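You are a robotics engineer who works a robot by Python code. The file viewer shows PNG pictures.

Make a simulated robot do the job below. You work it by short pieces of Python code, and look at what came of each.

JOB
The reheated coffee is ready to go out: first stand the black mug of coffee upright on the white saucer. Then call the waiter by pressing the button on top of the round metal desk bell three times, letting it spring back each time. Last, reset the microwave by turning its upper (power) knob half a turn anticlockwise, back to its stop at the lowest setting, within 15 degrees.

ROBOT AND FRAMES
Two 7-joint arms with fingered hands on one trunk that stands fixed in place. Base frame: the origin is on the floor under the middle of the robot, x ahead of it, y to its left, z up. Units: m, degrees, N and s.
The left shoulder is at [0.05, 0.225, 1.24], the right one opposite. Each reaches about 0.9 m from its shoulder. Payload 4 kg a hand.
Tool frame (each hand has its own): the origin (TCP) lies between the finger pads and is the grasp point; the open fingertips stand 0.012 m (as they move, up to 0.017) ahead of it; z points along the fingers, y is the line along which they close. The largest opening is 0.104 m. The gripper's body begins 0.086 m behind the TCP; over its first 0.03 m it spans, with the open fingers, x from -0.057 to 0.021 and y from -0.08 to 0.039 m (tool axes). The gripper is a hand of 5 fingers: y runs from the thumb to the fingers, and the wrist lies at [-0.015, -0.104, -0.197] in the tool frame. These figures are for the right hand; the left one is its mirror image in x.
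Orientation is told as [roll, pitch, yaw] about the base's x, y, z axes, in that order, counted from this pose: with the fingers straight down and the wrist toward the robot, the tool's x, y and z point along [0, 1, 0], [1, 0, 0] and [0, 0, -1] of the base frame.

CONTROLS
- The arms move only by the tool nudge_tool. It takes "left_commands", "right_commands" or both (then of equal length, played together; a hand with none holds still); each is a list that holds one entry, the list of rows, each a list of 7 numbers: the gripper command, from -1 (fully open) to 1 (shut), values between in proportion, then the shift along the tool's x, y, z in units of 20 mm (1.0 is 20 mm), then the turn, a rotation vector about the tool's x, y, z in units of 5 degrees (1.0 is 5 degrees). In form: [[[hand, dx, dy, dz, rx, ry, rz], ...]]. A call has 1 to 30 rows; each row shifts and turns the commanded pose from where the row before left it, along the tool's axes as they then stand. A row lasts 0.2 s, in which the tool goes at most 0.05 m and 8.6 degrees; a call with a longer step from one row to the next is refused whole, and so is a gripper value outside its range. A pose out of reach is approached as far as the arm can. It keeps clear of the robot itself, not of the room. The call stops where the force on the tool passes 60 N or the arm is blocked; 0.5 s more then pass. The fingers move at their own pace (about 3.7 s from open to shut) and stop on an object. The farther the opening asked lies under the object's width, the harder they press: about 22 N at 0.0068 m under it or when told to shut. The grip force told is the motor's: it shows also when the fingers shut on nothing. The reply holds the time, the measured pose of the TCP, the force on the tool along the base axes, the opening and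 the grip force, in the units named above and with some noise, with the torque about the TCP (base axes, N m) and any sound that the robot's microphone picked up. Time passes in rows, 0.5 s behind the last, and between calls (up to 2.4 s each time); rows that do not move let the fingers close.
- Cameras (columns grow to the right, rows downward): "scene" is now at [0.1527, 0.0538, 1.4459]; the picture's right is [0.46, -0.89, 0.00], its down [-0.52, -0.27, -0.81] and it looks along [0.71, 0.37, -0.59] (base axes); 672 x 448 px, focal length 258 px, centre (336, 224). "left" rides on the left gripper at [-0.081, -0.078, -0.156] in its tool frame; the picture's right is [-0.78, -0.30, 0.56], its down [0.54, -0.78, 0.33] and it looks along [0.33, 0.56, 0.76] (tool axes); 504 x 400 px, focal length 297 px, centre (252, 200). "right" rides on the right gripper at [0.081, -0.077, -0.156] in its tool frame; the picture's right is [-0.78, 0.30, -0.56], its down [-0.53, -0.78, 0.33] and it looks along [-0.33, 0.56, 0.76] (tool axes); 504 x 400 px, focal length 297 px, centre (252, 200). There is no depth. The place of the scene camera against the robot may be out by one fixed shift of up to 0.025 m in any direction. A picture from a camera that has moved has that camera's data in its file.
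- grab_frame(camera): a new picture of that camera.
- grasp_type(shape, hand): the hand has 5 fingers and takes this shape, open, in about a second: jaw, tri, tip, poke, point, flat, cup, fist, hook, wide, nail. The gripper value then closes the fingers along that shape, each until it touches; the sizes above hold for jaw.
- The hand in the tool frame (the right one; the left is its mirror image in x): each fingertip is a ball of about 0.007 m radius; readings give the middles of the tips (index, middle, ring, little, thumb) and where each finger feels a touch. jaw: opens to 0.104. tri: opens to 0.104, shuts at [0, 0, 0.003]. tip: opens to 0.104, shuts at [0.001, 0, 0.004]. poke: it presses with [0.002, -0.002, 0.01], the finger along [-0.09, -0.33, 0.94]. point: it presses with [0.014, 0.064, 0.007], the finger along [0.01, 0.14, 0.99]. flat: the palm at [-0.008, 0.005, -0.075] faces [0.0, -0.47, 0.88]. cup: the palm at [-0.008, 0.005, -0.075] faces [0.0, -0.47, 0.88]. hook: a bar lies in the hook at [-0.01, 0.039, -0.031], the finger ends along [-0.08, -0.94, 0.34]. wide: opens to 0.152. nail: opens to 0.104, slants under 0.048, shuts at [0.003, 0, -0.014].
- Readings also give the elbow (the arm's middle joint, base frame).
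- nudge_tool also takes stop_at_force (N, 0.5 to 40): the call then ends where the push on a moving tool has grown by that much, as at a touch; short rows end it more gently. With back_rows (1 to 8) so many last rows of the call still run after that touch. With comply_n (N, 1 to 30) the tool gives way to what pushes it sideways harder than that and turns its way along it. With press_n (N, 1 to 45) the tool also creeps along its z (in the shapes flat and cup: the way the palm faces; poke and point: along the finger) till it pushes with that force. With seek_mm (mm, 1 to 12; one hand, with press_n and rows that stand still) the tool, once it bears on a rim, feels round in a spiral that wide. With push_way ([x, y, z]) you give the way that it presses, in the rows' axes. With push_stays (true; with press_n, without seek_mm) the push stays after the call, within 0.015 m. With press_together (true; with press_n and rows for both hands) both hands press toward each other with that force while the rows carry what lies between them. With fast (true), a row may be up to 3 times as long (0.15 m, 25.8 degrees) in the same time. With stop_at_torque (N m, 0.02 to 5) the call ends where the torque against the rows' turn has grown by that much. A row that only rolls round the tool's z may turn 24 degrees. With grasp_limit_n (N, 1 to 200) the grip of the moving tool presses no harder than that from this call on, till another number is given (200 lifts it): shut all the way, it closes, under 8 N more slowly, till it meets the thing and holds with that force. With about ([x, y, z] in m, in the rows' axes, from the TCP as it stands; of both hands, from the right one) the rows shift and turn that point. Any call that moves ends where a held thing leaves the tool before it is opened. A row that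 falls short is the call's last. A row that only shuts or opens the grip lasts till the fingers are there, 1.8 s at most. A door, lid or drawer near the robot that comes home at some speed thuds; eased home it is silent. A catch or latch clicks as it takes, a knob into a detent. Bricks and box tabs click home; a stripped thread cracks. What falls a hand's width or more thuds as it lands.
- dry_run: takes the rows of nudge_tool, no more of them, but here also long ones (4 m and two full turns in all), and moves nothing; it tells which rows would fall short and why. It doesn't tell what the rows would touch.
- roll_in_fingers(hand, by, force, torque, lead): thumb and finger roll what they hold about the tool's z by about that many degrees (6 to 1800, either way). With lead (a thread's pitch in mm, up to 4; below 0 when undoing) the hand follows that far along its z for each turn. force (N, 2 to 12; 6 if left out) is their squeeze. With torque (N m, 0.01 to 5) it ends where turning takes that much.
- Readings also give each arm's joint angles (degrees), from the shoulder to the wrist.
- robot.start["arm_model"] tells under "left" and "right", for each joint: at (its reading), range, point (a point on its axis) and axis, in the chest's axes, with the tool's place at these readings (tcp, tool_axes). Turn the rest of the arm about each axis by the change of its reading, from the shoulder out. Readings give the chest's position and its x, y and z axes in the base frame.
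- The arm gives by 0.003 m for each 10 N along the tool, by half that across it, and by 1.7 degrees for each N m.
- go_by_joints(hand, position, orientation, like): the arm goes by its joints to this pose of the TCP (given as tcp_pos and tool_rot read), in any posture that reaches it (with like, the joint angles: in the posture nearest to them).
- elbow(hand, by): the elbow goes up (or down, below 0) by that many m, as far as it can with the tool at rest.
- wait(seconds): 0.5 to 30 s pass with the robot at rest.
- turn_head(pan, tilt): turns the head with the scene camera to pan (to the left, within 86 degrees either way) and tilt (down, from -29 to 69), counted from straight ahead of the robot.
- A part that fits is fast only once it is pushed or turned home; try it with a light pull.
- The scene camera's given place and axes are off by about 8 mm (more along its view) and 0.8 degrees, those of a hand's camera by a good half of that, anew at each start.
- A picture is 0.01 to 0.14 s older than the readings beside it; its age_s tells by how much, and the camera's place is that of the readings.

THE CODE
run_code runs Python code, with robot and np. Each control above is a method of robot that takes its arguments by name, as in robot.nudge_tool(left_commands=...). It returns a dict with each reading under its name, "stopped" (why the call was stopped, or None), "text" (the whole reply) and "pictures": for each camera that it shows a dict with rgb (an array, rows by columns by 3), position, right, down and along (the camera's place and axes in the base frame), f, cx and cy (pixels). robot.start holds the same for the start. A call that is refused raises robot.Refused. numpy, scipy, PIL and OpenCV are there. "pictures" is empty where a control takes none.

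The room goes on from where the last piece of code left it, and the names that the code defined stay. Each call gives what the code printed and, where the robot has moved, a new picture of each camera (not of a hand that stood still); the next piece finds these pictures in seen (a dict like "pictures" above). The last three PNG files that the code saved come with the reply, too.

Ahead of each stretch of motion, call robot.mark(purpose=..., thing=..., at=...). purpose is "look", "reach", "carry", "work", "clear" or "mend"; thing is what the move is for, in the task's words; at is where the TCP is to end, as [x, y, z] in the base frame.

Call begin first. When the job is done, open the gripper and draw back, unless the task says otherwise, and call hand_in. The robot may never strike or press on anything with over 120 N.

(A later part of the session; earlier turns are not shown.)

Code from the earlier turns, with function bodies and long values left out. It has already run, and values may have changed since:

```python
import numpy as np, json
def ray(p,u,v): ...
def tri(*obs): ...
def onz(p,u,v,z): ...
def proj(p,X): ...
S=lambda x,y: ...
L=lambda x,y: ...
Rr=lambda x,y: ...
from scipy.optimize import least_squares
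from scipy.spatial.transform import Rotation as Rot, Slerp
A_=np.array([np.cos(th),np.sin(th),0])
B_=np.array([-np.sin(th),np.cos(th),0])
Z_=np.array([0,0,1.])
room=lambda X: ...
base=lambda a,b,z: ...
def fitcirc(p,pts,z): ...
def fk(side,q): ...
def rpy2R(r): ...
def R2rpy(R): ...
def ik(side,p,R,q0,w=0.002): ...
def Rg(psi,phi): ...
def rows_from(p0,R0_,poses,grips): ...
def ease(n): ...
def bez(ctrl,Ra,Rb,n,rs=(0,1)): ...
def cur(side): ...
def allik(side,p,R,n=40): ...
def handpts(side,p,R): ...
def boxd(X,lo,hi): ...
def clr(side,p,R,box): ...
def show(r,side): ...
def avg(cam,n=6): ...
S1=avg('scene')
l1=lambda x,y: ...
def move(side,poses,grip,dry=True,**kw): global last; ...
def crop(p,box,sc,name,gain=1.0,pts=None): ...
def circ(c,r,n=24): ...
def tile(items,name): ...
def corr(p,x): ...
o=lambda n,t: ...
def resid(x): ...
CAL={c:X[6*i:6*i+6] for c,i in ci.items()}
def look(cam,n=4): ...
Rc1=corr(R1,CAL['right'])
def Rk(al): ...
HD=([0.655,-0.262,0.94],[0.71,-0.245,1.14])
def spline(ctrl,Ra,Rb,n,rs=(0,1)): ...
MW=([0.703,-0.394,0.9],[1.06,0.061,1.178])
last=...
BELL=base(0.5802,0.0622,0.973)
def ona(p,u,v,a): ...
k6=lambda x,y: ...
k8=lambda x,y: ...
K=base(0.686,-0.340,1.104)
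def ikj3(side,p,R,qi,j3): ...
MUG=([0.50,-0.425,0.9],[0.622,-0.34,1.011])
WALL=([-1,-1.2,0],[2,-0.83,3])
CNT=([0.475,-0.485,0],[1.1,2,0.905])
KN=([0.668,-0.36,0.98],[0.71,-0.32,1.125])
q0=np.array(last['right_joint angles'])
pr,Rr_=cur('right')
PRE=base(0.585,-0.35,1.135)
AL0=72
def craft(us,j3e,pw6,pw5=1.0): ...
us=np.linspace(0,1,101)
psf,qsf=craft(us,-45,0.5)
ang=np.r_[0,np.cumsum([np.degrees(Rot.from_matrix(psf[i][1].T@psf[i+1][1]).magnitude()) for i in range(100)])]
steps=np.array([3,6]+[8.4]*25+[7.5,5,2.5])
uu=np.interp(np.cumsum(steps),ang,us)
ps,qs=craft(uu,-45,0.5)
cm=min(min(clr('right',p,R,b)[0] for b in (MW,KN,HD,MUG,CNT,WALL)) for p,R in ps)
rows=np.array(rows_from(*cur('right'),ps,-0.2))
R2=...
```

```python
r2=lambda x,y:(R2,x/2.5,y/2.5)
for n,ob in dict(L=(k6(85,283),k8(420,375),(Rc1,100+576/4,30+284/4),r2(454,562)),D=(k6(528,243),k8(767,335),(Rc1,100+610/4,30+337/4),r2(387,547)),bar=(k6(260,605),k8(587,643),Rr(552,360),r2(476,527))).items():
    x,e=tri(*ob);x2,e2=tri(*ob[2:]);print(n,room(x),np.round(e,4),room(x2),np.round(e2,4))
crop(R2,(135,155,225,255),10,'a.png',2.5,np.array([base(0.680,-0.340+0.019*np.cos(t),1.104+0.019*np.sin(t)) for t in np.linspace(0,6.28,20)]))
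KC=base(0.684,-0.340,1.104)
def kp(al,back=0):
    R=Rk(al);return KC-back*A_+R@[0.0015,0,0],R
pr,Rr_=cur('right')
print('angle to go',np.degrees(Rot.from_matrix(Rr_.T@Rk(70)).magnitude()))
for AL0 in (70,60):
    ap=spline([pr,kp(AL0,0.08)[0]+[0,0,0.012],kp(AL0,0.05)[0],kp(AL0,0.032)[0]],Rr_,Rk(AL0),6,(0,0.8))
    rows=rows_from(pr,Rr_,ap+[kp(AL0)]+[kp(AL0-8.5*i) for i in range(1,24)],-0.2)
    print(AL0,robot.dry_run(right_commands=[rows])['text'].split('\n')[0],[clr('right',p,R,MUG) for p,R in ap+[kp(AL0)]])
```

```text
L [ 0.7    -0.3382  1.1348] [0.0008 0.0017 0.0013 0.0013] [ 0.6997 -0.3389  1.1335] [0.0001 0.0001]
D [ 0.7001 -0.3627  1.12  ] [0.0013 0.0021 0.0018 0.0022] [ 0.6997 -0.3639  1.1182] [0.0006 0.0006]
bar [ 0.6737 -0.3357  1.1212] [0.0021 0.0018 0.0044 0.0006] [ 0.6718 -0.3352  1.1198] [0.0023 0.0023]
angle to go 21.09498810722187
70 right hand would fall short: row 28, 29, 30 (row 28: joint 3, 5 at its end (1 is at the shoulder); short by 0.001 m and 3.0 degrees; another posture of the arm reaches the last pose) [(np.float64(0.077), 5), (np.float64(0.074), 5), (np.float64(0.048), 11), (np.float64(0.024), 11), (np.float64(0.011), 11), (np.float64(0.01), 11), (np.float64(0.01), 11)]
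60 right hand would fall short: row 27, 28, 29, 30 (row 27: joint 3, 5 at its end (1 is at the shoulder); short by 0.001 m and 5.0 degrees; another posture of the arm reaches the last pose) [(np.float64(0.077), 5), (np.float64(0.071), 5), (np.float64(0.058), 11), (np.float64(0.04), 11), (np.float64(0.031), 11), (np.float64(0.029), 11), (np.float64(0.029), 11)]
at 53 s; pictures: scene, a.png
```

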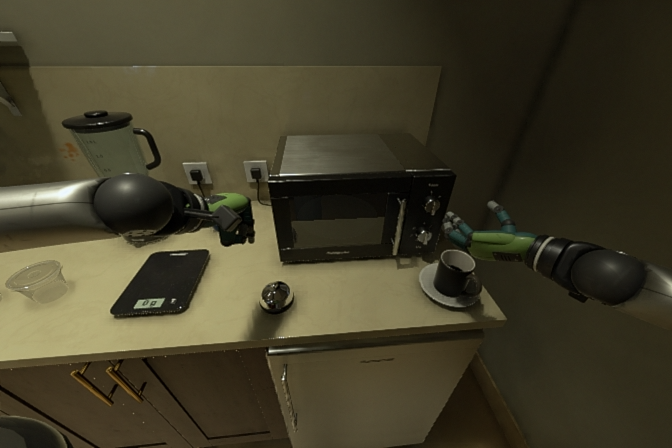

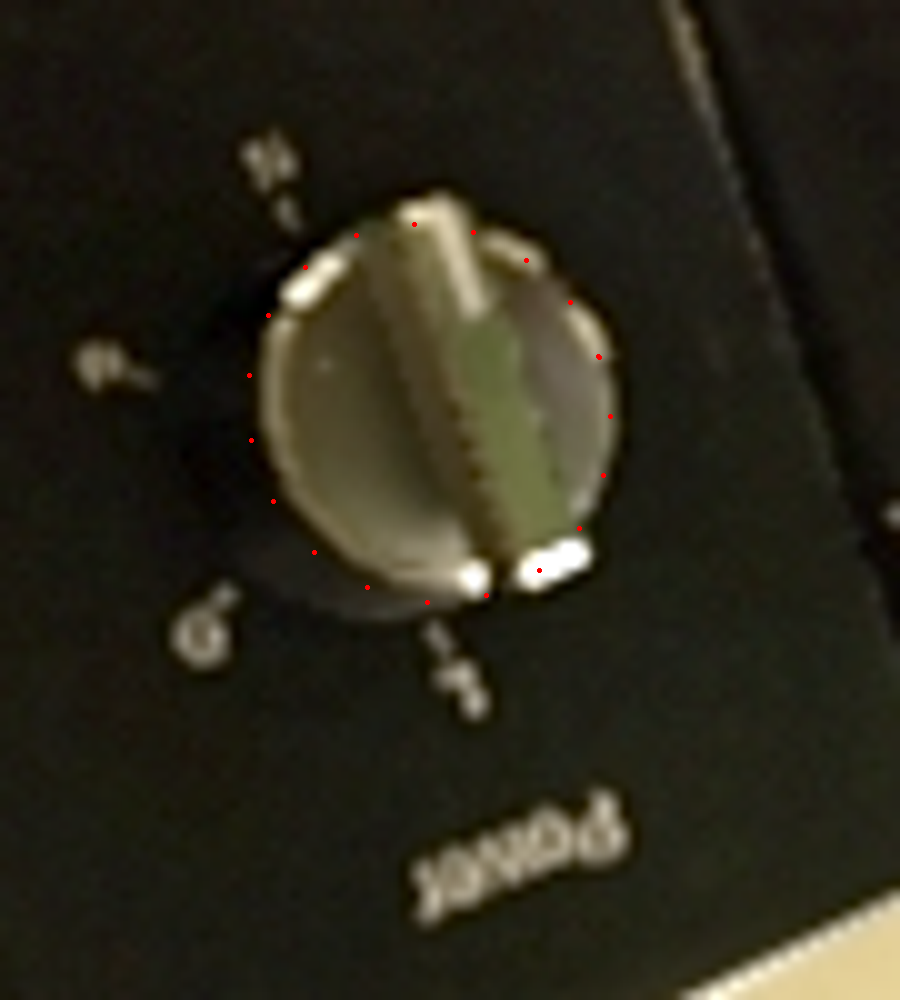

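```python
KC=base(0.684,-0.3392,1.1037);AL0=84
ap=spline([pr,kp(AL0,0.08)[0]+[0,0,0.022],kp(AL0,0.045)[0]+[0,0,0.003],kp(AL0,0.028)[0]],Rr_,Rk(AL0),8,(0,0.95))
rows=rows_from(pr,Rr_,ap+[kp(AL0)]+[kp(AL0-9*i) for i in range(1,22)],-0.2)
print(robot.dry_run(right_commands=[rows])['text'].split('\n')[0])
move('right',ap,-0.2)
R3=look('right');pr,Rr_=cur('right');ftr=np.array(last['right_fingertips'])
ring=lambda a_:np.array([base(a_,-0.3392+0.019*np.cos(t),1.1037+0.019*np.sin(t)) for t in np.linspace(0,6.28,20)])
crop(R3,(150,150,350,350),5,'a.png',2.5,np.r_[ring(0.68),pr+ftr@Rr_.T])
```

```text
every row is in reach
t 54.7 stopped None
room [ 0.6559 -0.3378  1.1039]
  right_tcp_pos [0.7337, 0.0778, 1.1039]
  right_tool_rot [-90.1, 6.0, 123.1]
  right_wrist_force [0.4, 0.9, -1.0]
  right_wrist_torque [0.02, -0.01, -0.02]
  right_opening 0.0626
  right_gripper_force 0.0
  right_shape jaw
  right_fingertips [[0.0059, 0.0385, 0.0046], [-0.0108, 0.0377, 0.0033], [-0.0273, 0.0387, 0.0], [-0.0415, 0.0363, -0.0111], [-0.0005, -0.0384, 0.003]]
  right_joint angles [92.8, 17.8, -116.8, 64.8, 46.4, 31.5, -43.0]
  right_elbow [0.3904, -0.3184, 1.2476]
  right joints allow a turn about the tool's z of [230.0, -230.0]
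at 55 s; pictures: scene, right, a.png
```

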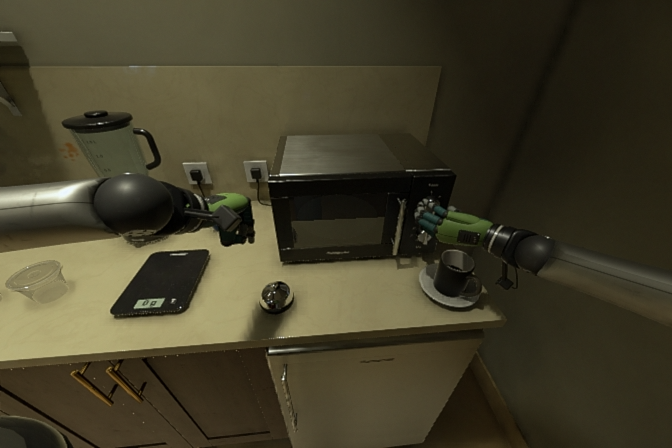

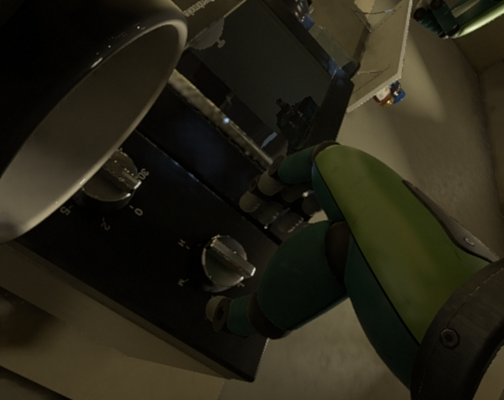

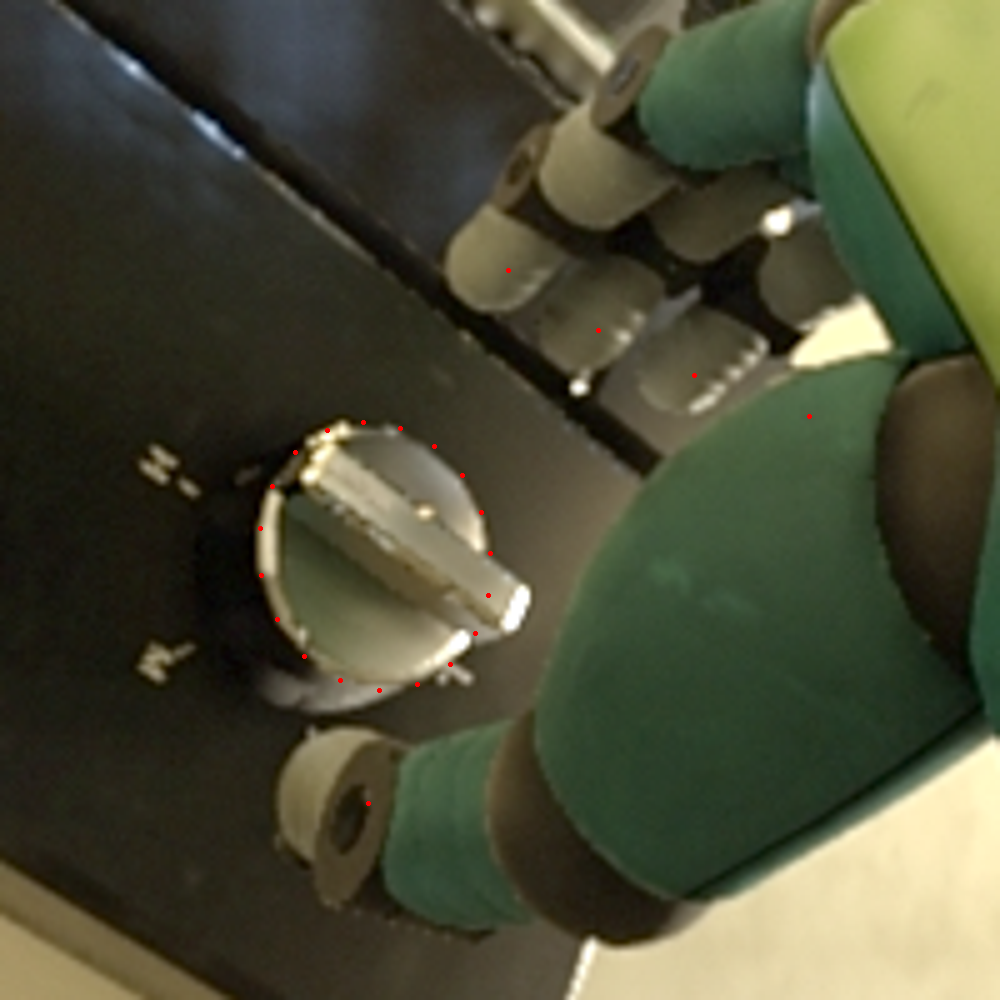

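```python
pr,Rr_=cur('right');g=kp(AL0)
r=move('right',bez([pr,g[0]],Rr_,g[1],6),-0.2,stop_at_force=4)
if r and not r['stopped']:
    last=robot.nudge_tool(right_commands=[[[1,0,0,0,0,0,0]]*2],grasp_limit_n=15);show(last,'right')
    R4=look('right');pr,Rr_=cur('right');ftr=np.array(last['right_fingertips'])
    crop(R4,(150,150,350,350),5,'a.png',2.5,np.r_[ring(0.68),pr+ftr@Rr_.T])
    print([room(pr+Rr_@t) for t in last.get('right_touch',[]) if t])
```

```text
t 56.4 stopped None
room [ 0.684  -0.3382  1.1028]
  right_tcp_pos [0.7574, 0.0929, 1.1028]
  right_tool_rot [-90.1, 6.1, 123.2]
  right_wrist_force [-0.3, -0.1, 0.9]
  right_wrist_torque [0.0, -0.02, -0.02]
  right_opening 0.0626
  right_gripper_force 0.1
  right_shape jaw
  right_fingertips [[0.0059, 0.0385, 0.0046], [-0.0108, 0.0377, 0.0033], [-0.0273, 0.0387, 0.0], [-0.0415, 0.0363, -0.0111], [-0.0005, -0.0384, 0.003]]
  right_joint angles [91.9, 12.0, -118.4, 55.0, 44.8, 35.0, -38.2]
  right_elbow [0.3977, -0.2802, 1.2421]
  right joints allow a turn about the tool's z of [230.0, -70.0]
t 58.7 stopped None
room [ 0.6839 -0.3386  1.1027]
  right_tcp_pos [0.7575, 0.0925, 1.1027]
  right_tool_rot [-90.1, 6.1, 123.0]
  right_wrist_force [0.2, -0.9, 0.5]
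  right_mean force [0.04, 0.07, -0.14]
  right_wrist_torque [0.02, 0.03, 0.03]
  right_opening 0.0304
  right_gripper_force 10.5
  right_shape jaw
  right_fingertips [[0.0065, 0.021, 0.0043], [-0.0114, 0.0221, 0.0045], [-0.0268, 0.0145, -0.0006], [-0.0419, 0.0406, -0.0125], [0.0003, -0.025, 0.0027]]
  right_touch [[0.0038, 0.017, 0.0046], [-0.009, 0.0165, 0.0057], None, None, [-0.0011, -0.0199, 0.0029]]
  right_joint angles [91.9, 12.1, -118.4, 55.1, 44.8, 35.0, -38.2]
  right_elbow [0.3977, -0.2802, 1.2421]
  right joints allow a turn about the tool's z of [230.0, -70.0]
[array([ 0.6886, -0.3221,  1.0971]), array([ 0.6897, -0.3212,  1.1099]), array([ 0.6867, -0.3583,  1.1059])]
at 59 s; pictures: scene, right, a.png
```

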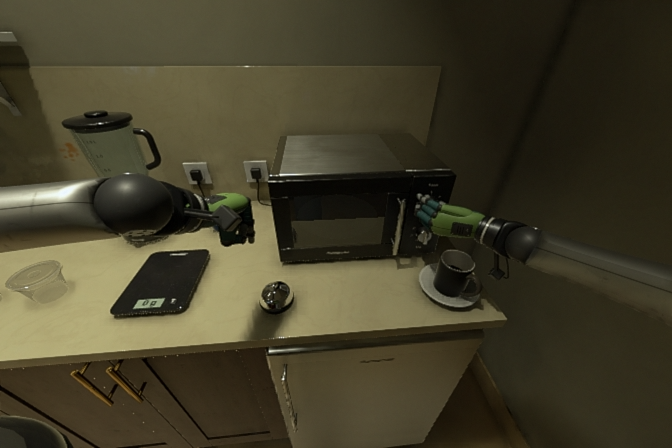

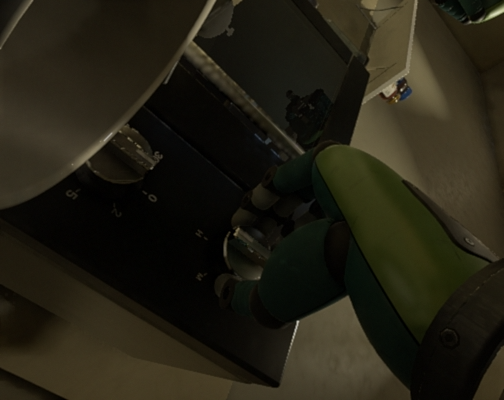

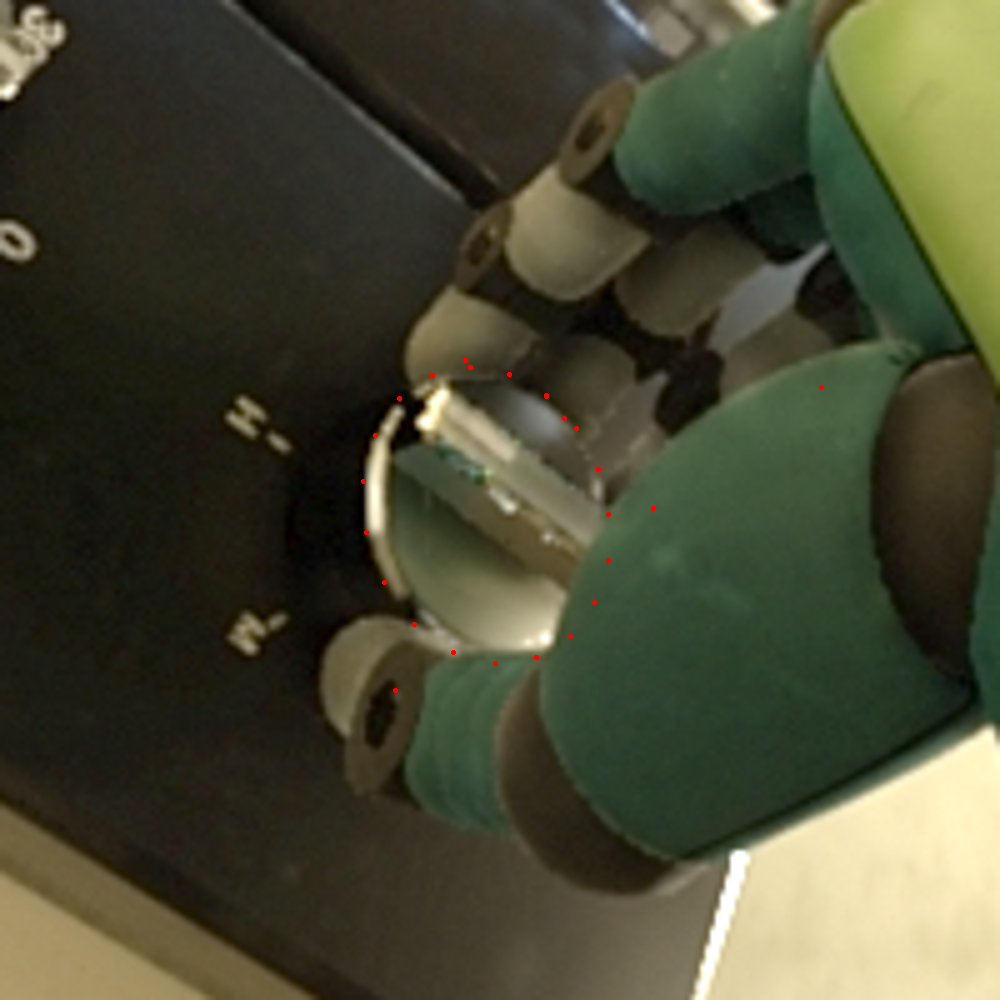

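```python
robot.mark(purpose='work',thing="microwave's upper (power) knob",at=kp(-100)[0].tolist())
steps=[3,6]+[8]*19+[7,5,4,3,2,2,2,2];print(sum(steps),len(steps))
rows=[[1,0,0,0,0,0,-d/5] for d in steps]
print(robot.dry_run(right_commands=[rows])['text'].split('\n')[0])
last=robot.nudge_tool(right_commands=[rows],about=[-0.0015,-0.001,0],stop_at_torque=0.25);show(last,'right')
def alpha():
    y=-cur('right')[1][:,1];return np.degrees(np.arctan2(-y@B_,y@Z_))
print('alpha',alpha())
R5=look('right');crop(R5,(150,150,350,350),5,'a.png',2.5)
```

```text
188 29
every row is in reach
t 66.5 stopped None
room [ 0.6844 -0.34    1.1075]
  right_tcp_pos [0.7587, 0.0916, 1.1075]
  right_tool_rot [90.2, -13.6, -56.7]
  right_wrist_force [-1.4, 2.1, 3.2]
  right_wrist_torque [0.18, 0.09, -0.01]
  right_opening 0.0296
  right_gripper_force 14.9
  right_shape jaw
  right_fingertips [[0.0049, 0.0197, 0.0042], [-0.0104, 0.0208, 0.0041], [-0.0268, 0.0145, -0.0006], [-0.0415, 0.0349, -0.0122], [0.0031, -0.0254, 0.0026]]
  right_touch [[0.0047, 0.0161, 0.0058], [-0.0094, 0.0159, 0.0042], None, None, [0.0021, -0.0199, 0.0025]]
  right_joint angles [100.4, -13.9, -146.2, 65.2, -164.3, 73.5, 39.5]
  right_elbow [0.3858, -0.1285, 1.2862]
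  right joints allow a turn about the tool's z of [300.0, 0.0]
  heard click, click, click
alpha -103.60000000000001
at 67 s; pictures: scene, right, a.png
```

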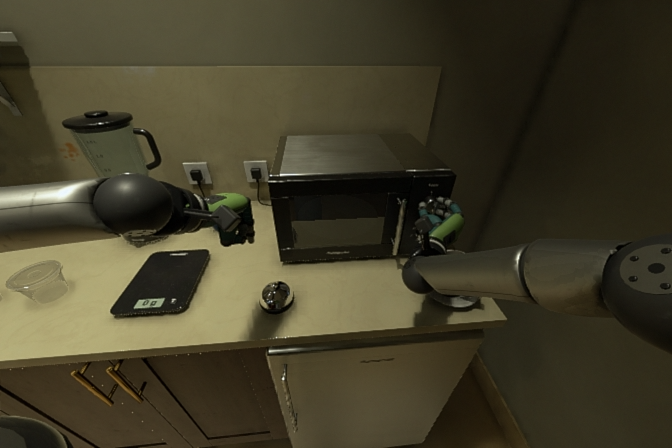

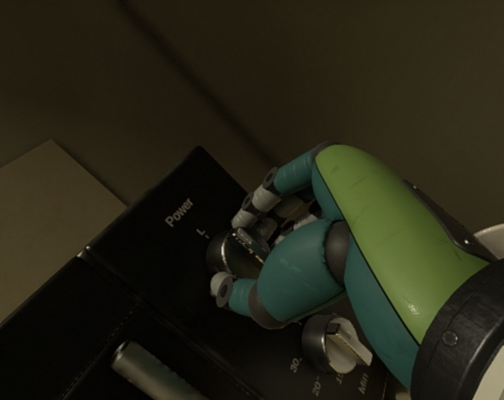

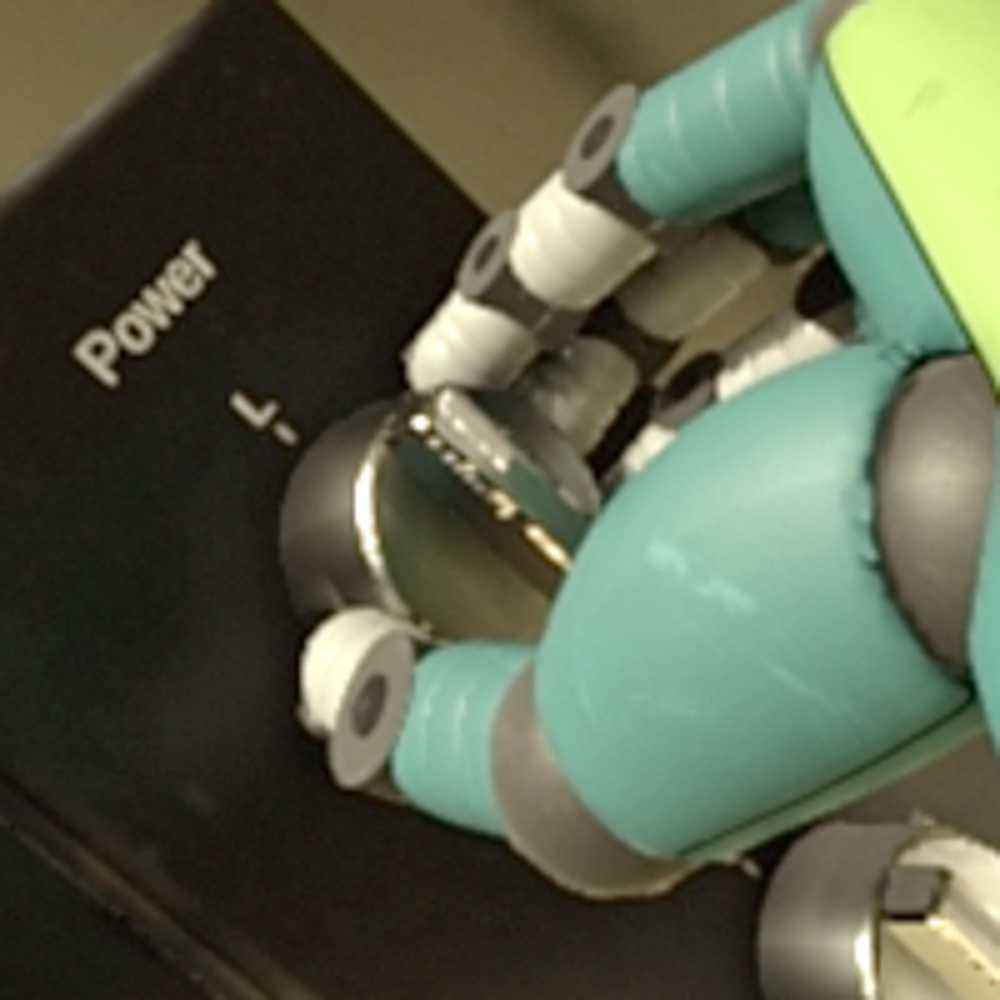

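```python
pr,Rr_=cur('right');t=base(0.56,-0.36,1.21)
robot.mark(purpose='clear',thing="microwave's upper (power) knob",at=t.tolist())
ps=spline([pr,pr-0.04*A_,pr-0.08*A_+[0,0,0.03],t],Rr_,Rk(-88),10,(0,0.9))
print([clr('right',p,R,MUG)[0] for p,R in ps])
move('right',[(pr,Rr_)]+ps,[-0.2]*6+[-1]*5)
R6=look('right');S12=look('scene')
crop(R6,(150,120,504,400),3.5,'a.png',2.2);crop(S12,(385,170,505,320),8,'b.png',1.6)
```

```text
[np.float64(0.041), np.float64(0.043), np.float64(0.048), np.float64(0.059), np.float64(0.074), np.float64(0.093), np.float64(0.111), np.float64(0.125), np.float64(0.135), np.float64(0.138)]
t 70.1 stopped None
room [ 0.5594 -0.3603  1.2097]
  right_tcp_pos [0.6653, 0.006, 1.2097]
  right_tool_rot [89.8, 1.5, -56.8]
  right_wrist_force [-0.1, -1.0, -0.3]
  right_wrist_torque [0.0, 0.0, 0.06]
  right_opening 0.0978
  right_gripper_force 0.2
  right_shape jaw
  right_fingertips [[0.0061, 0.0592, 0.0026], [-0.011, 0.0582, 0.0038], [-0.0281, 0.0605, -0.0004], [-0.0439, 0.0573, -0.0191], [0.0003, -0.059, 0.0013]]
  right_joint angles [117.1, 10.8, -128.8, 104.8, -162.1, 82.0, 37.4]
  right_elbow [0.3618, -0.2757, 1.3878]
  right joints allow a turn about the tool's z of [290.0, -20.0]
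at 70 s; pictures: scene, right, a.png, b.png
```

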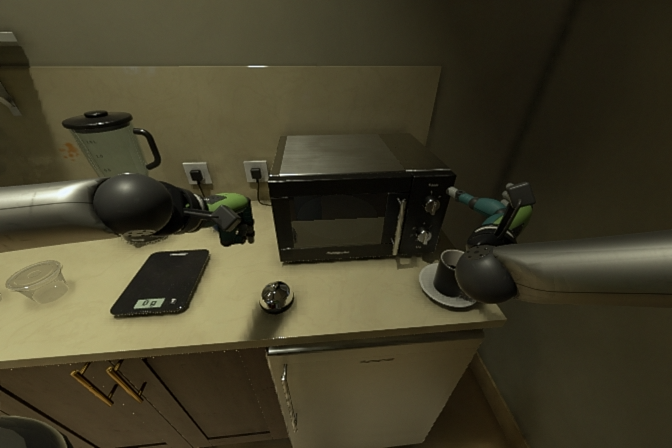

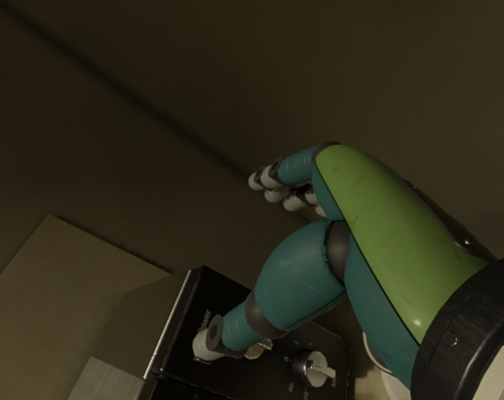

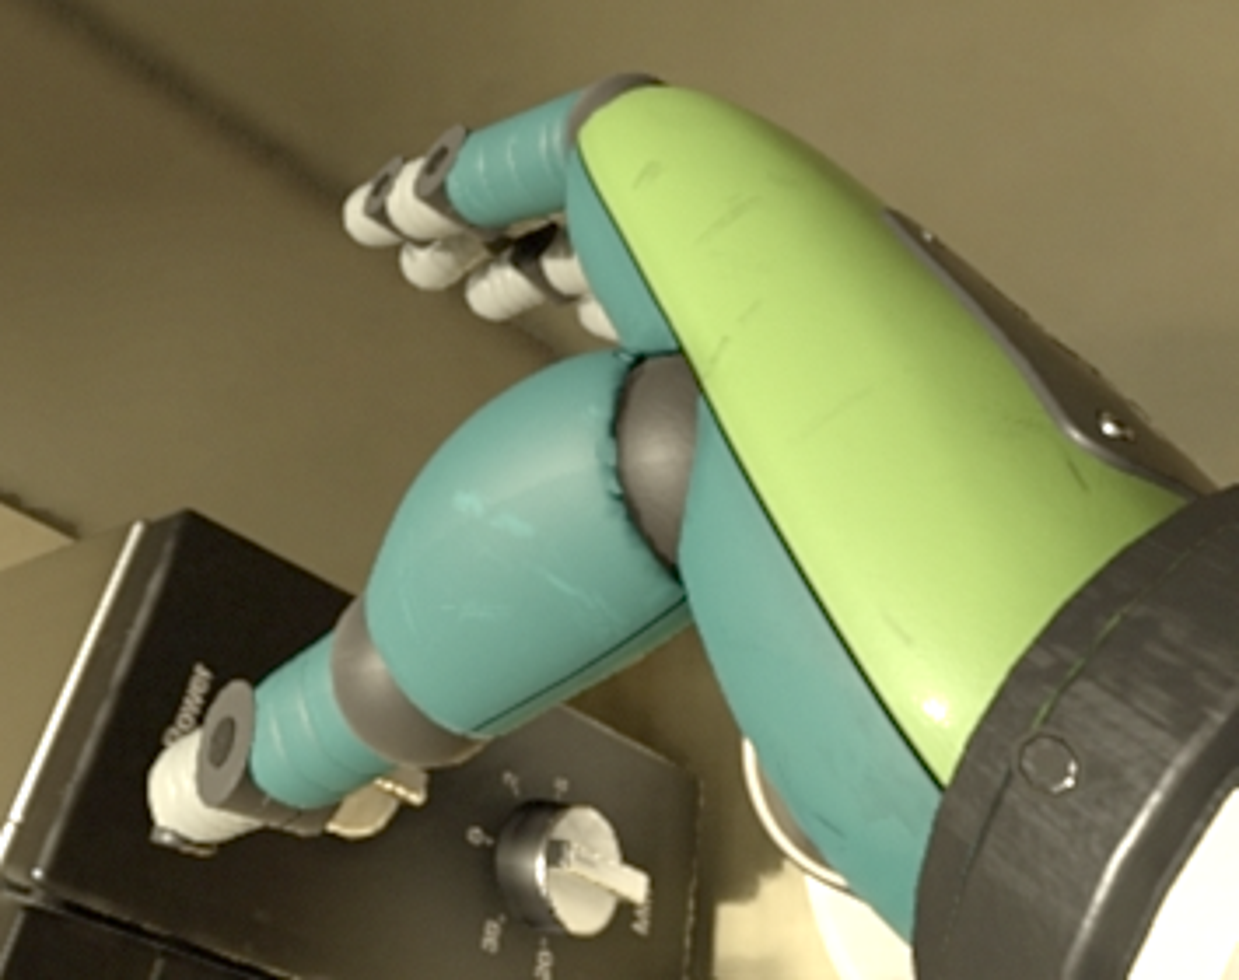

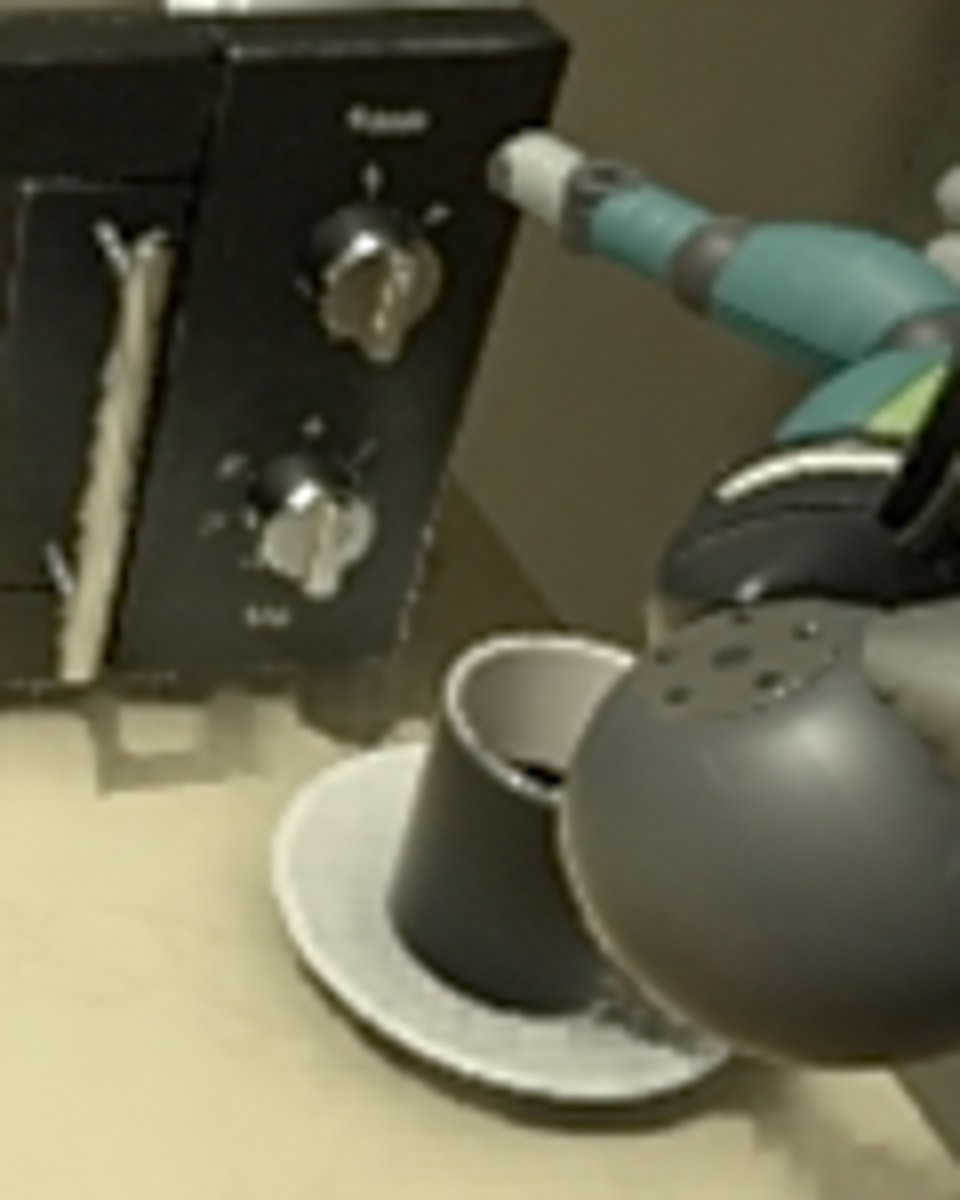

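```python
robot.mark(purpose='clear',thing='desk bell',at=list(map(float,last['left_tcp_pos'])))
last=robot.grasp_type(shape='jaw',hand='left');print(last['left_opening'],last['left_wrist_force'],last.get('heard'))
S13=look('scene',8);S0=corr(S1,CAL['scene'])
bar=np.array([base(0.671,-0.3392,z) for z in (1.087,1.104,1.121)])
tile([(S0,(415,188,450,223),16,2.0,bar),(S13,(415,188,450,223),16,2.0,bar)],'a.png')
u=ona(R5,150+448/5,150+400/5,0.671);v=ona(R5,150+580/5,150+540/5,0.671);print('pointer angle from L',np.degrees(np.arctan2(-(u-v)[1],(u-v)[2])))
crop(S13,(180,120,520,350),4,'b.png',1.3,np.r_[circ(base(0.580,-0.381,1.0096),0.04),circ(base(0.579,-0.381,0.926),0.076,30),[BELL]])
```

```text
0.0936 [-0.2, 0.2, 0.5] None
pointer angle from L 2.3951123940127275
at 71 s; pictures: scene, left, t.png, a.png, b.png
```

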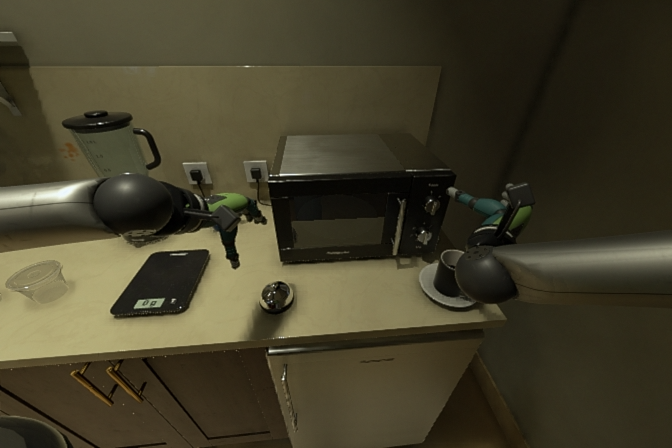

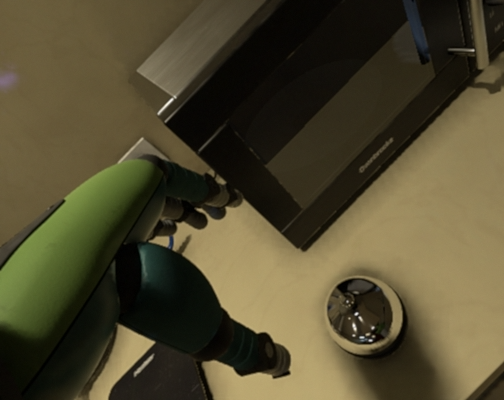

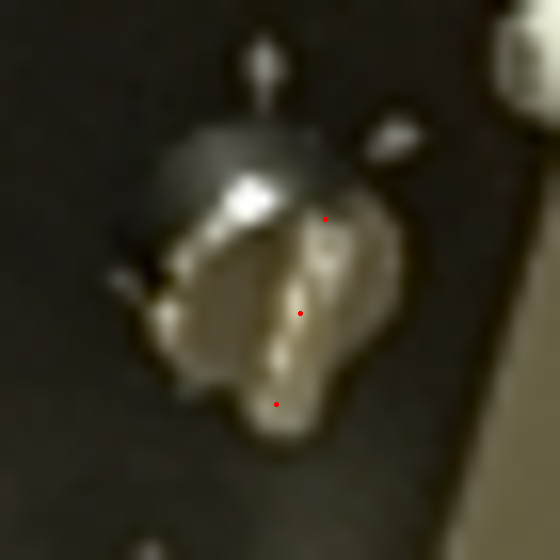

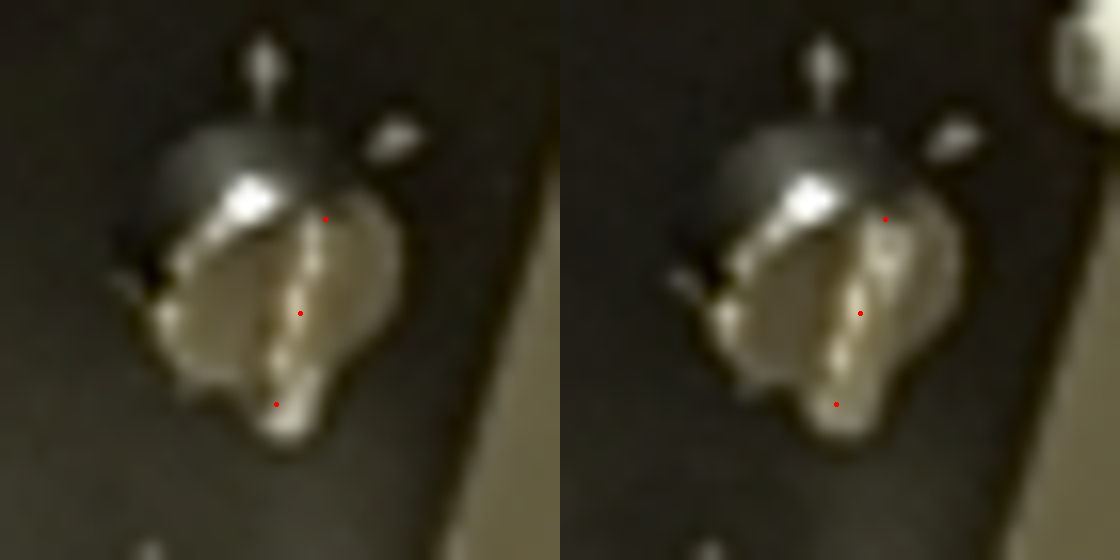

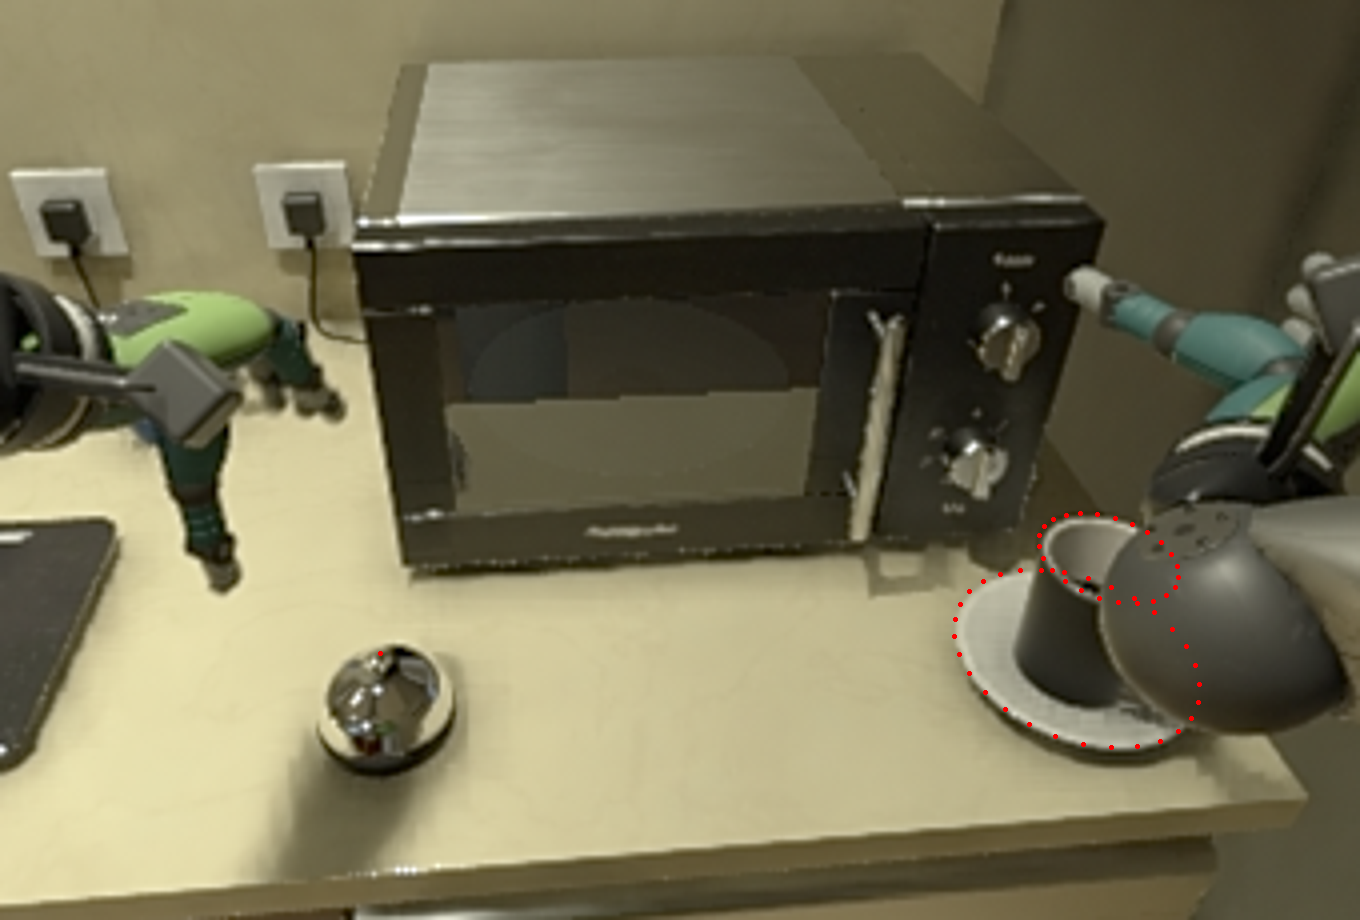

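Request:
hand_in()

```text
Handed in.
```

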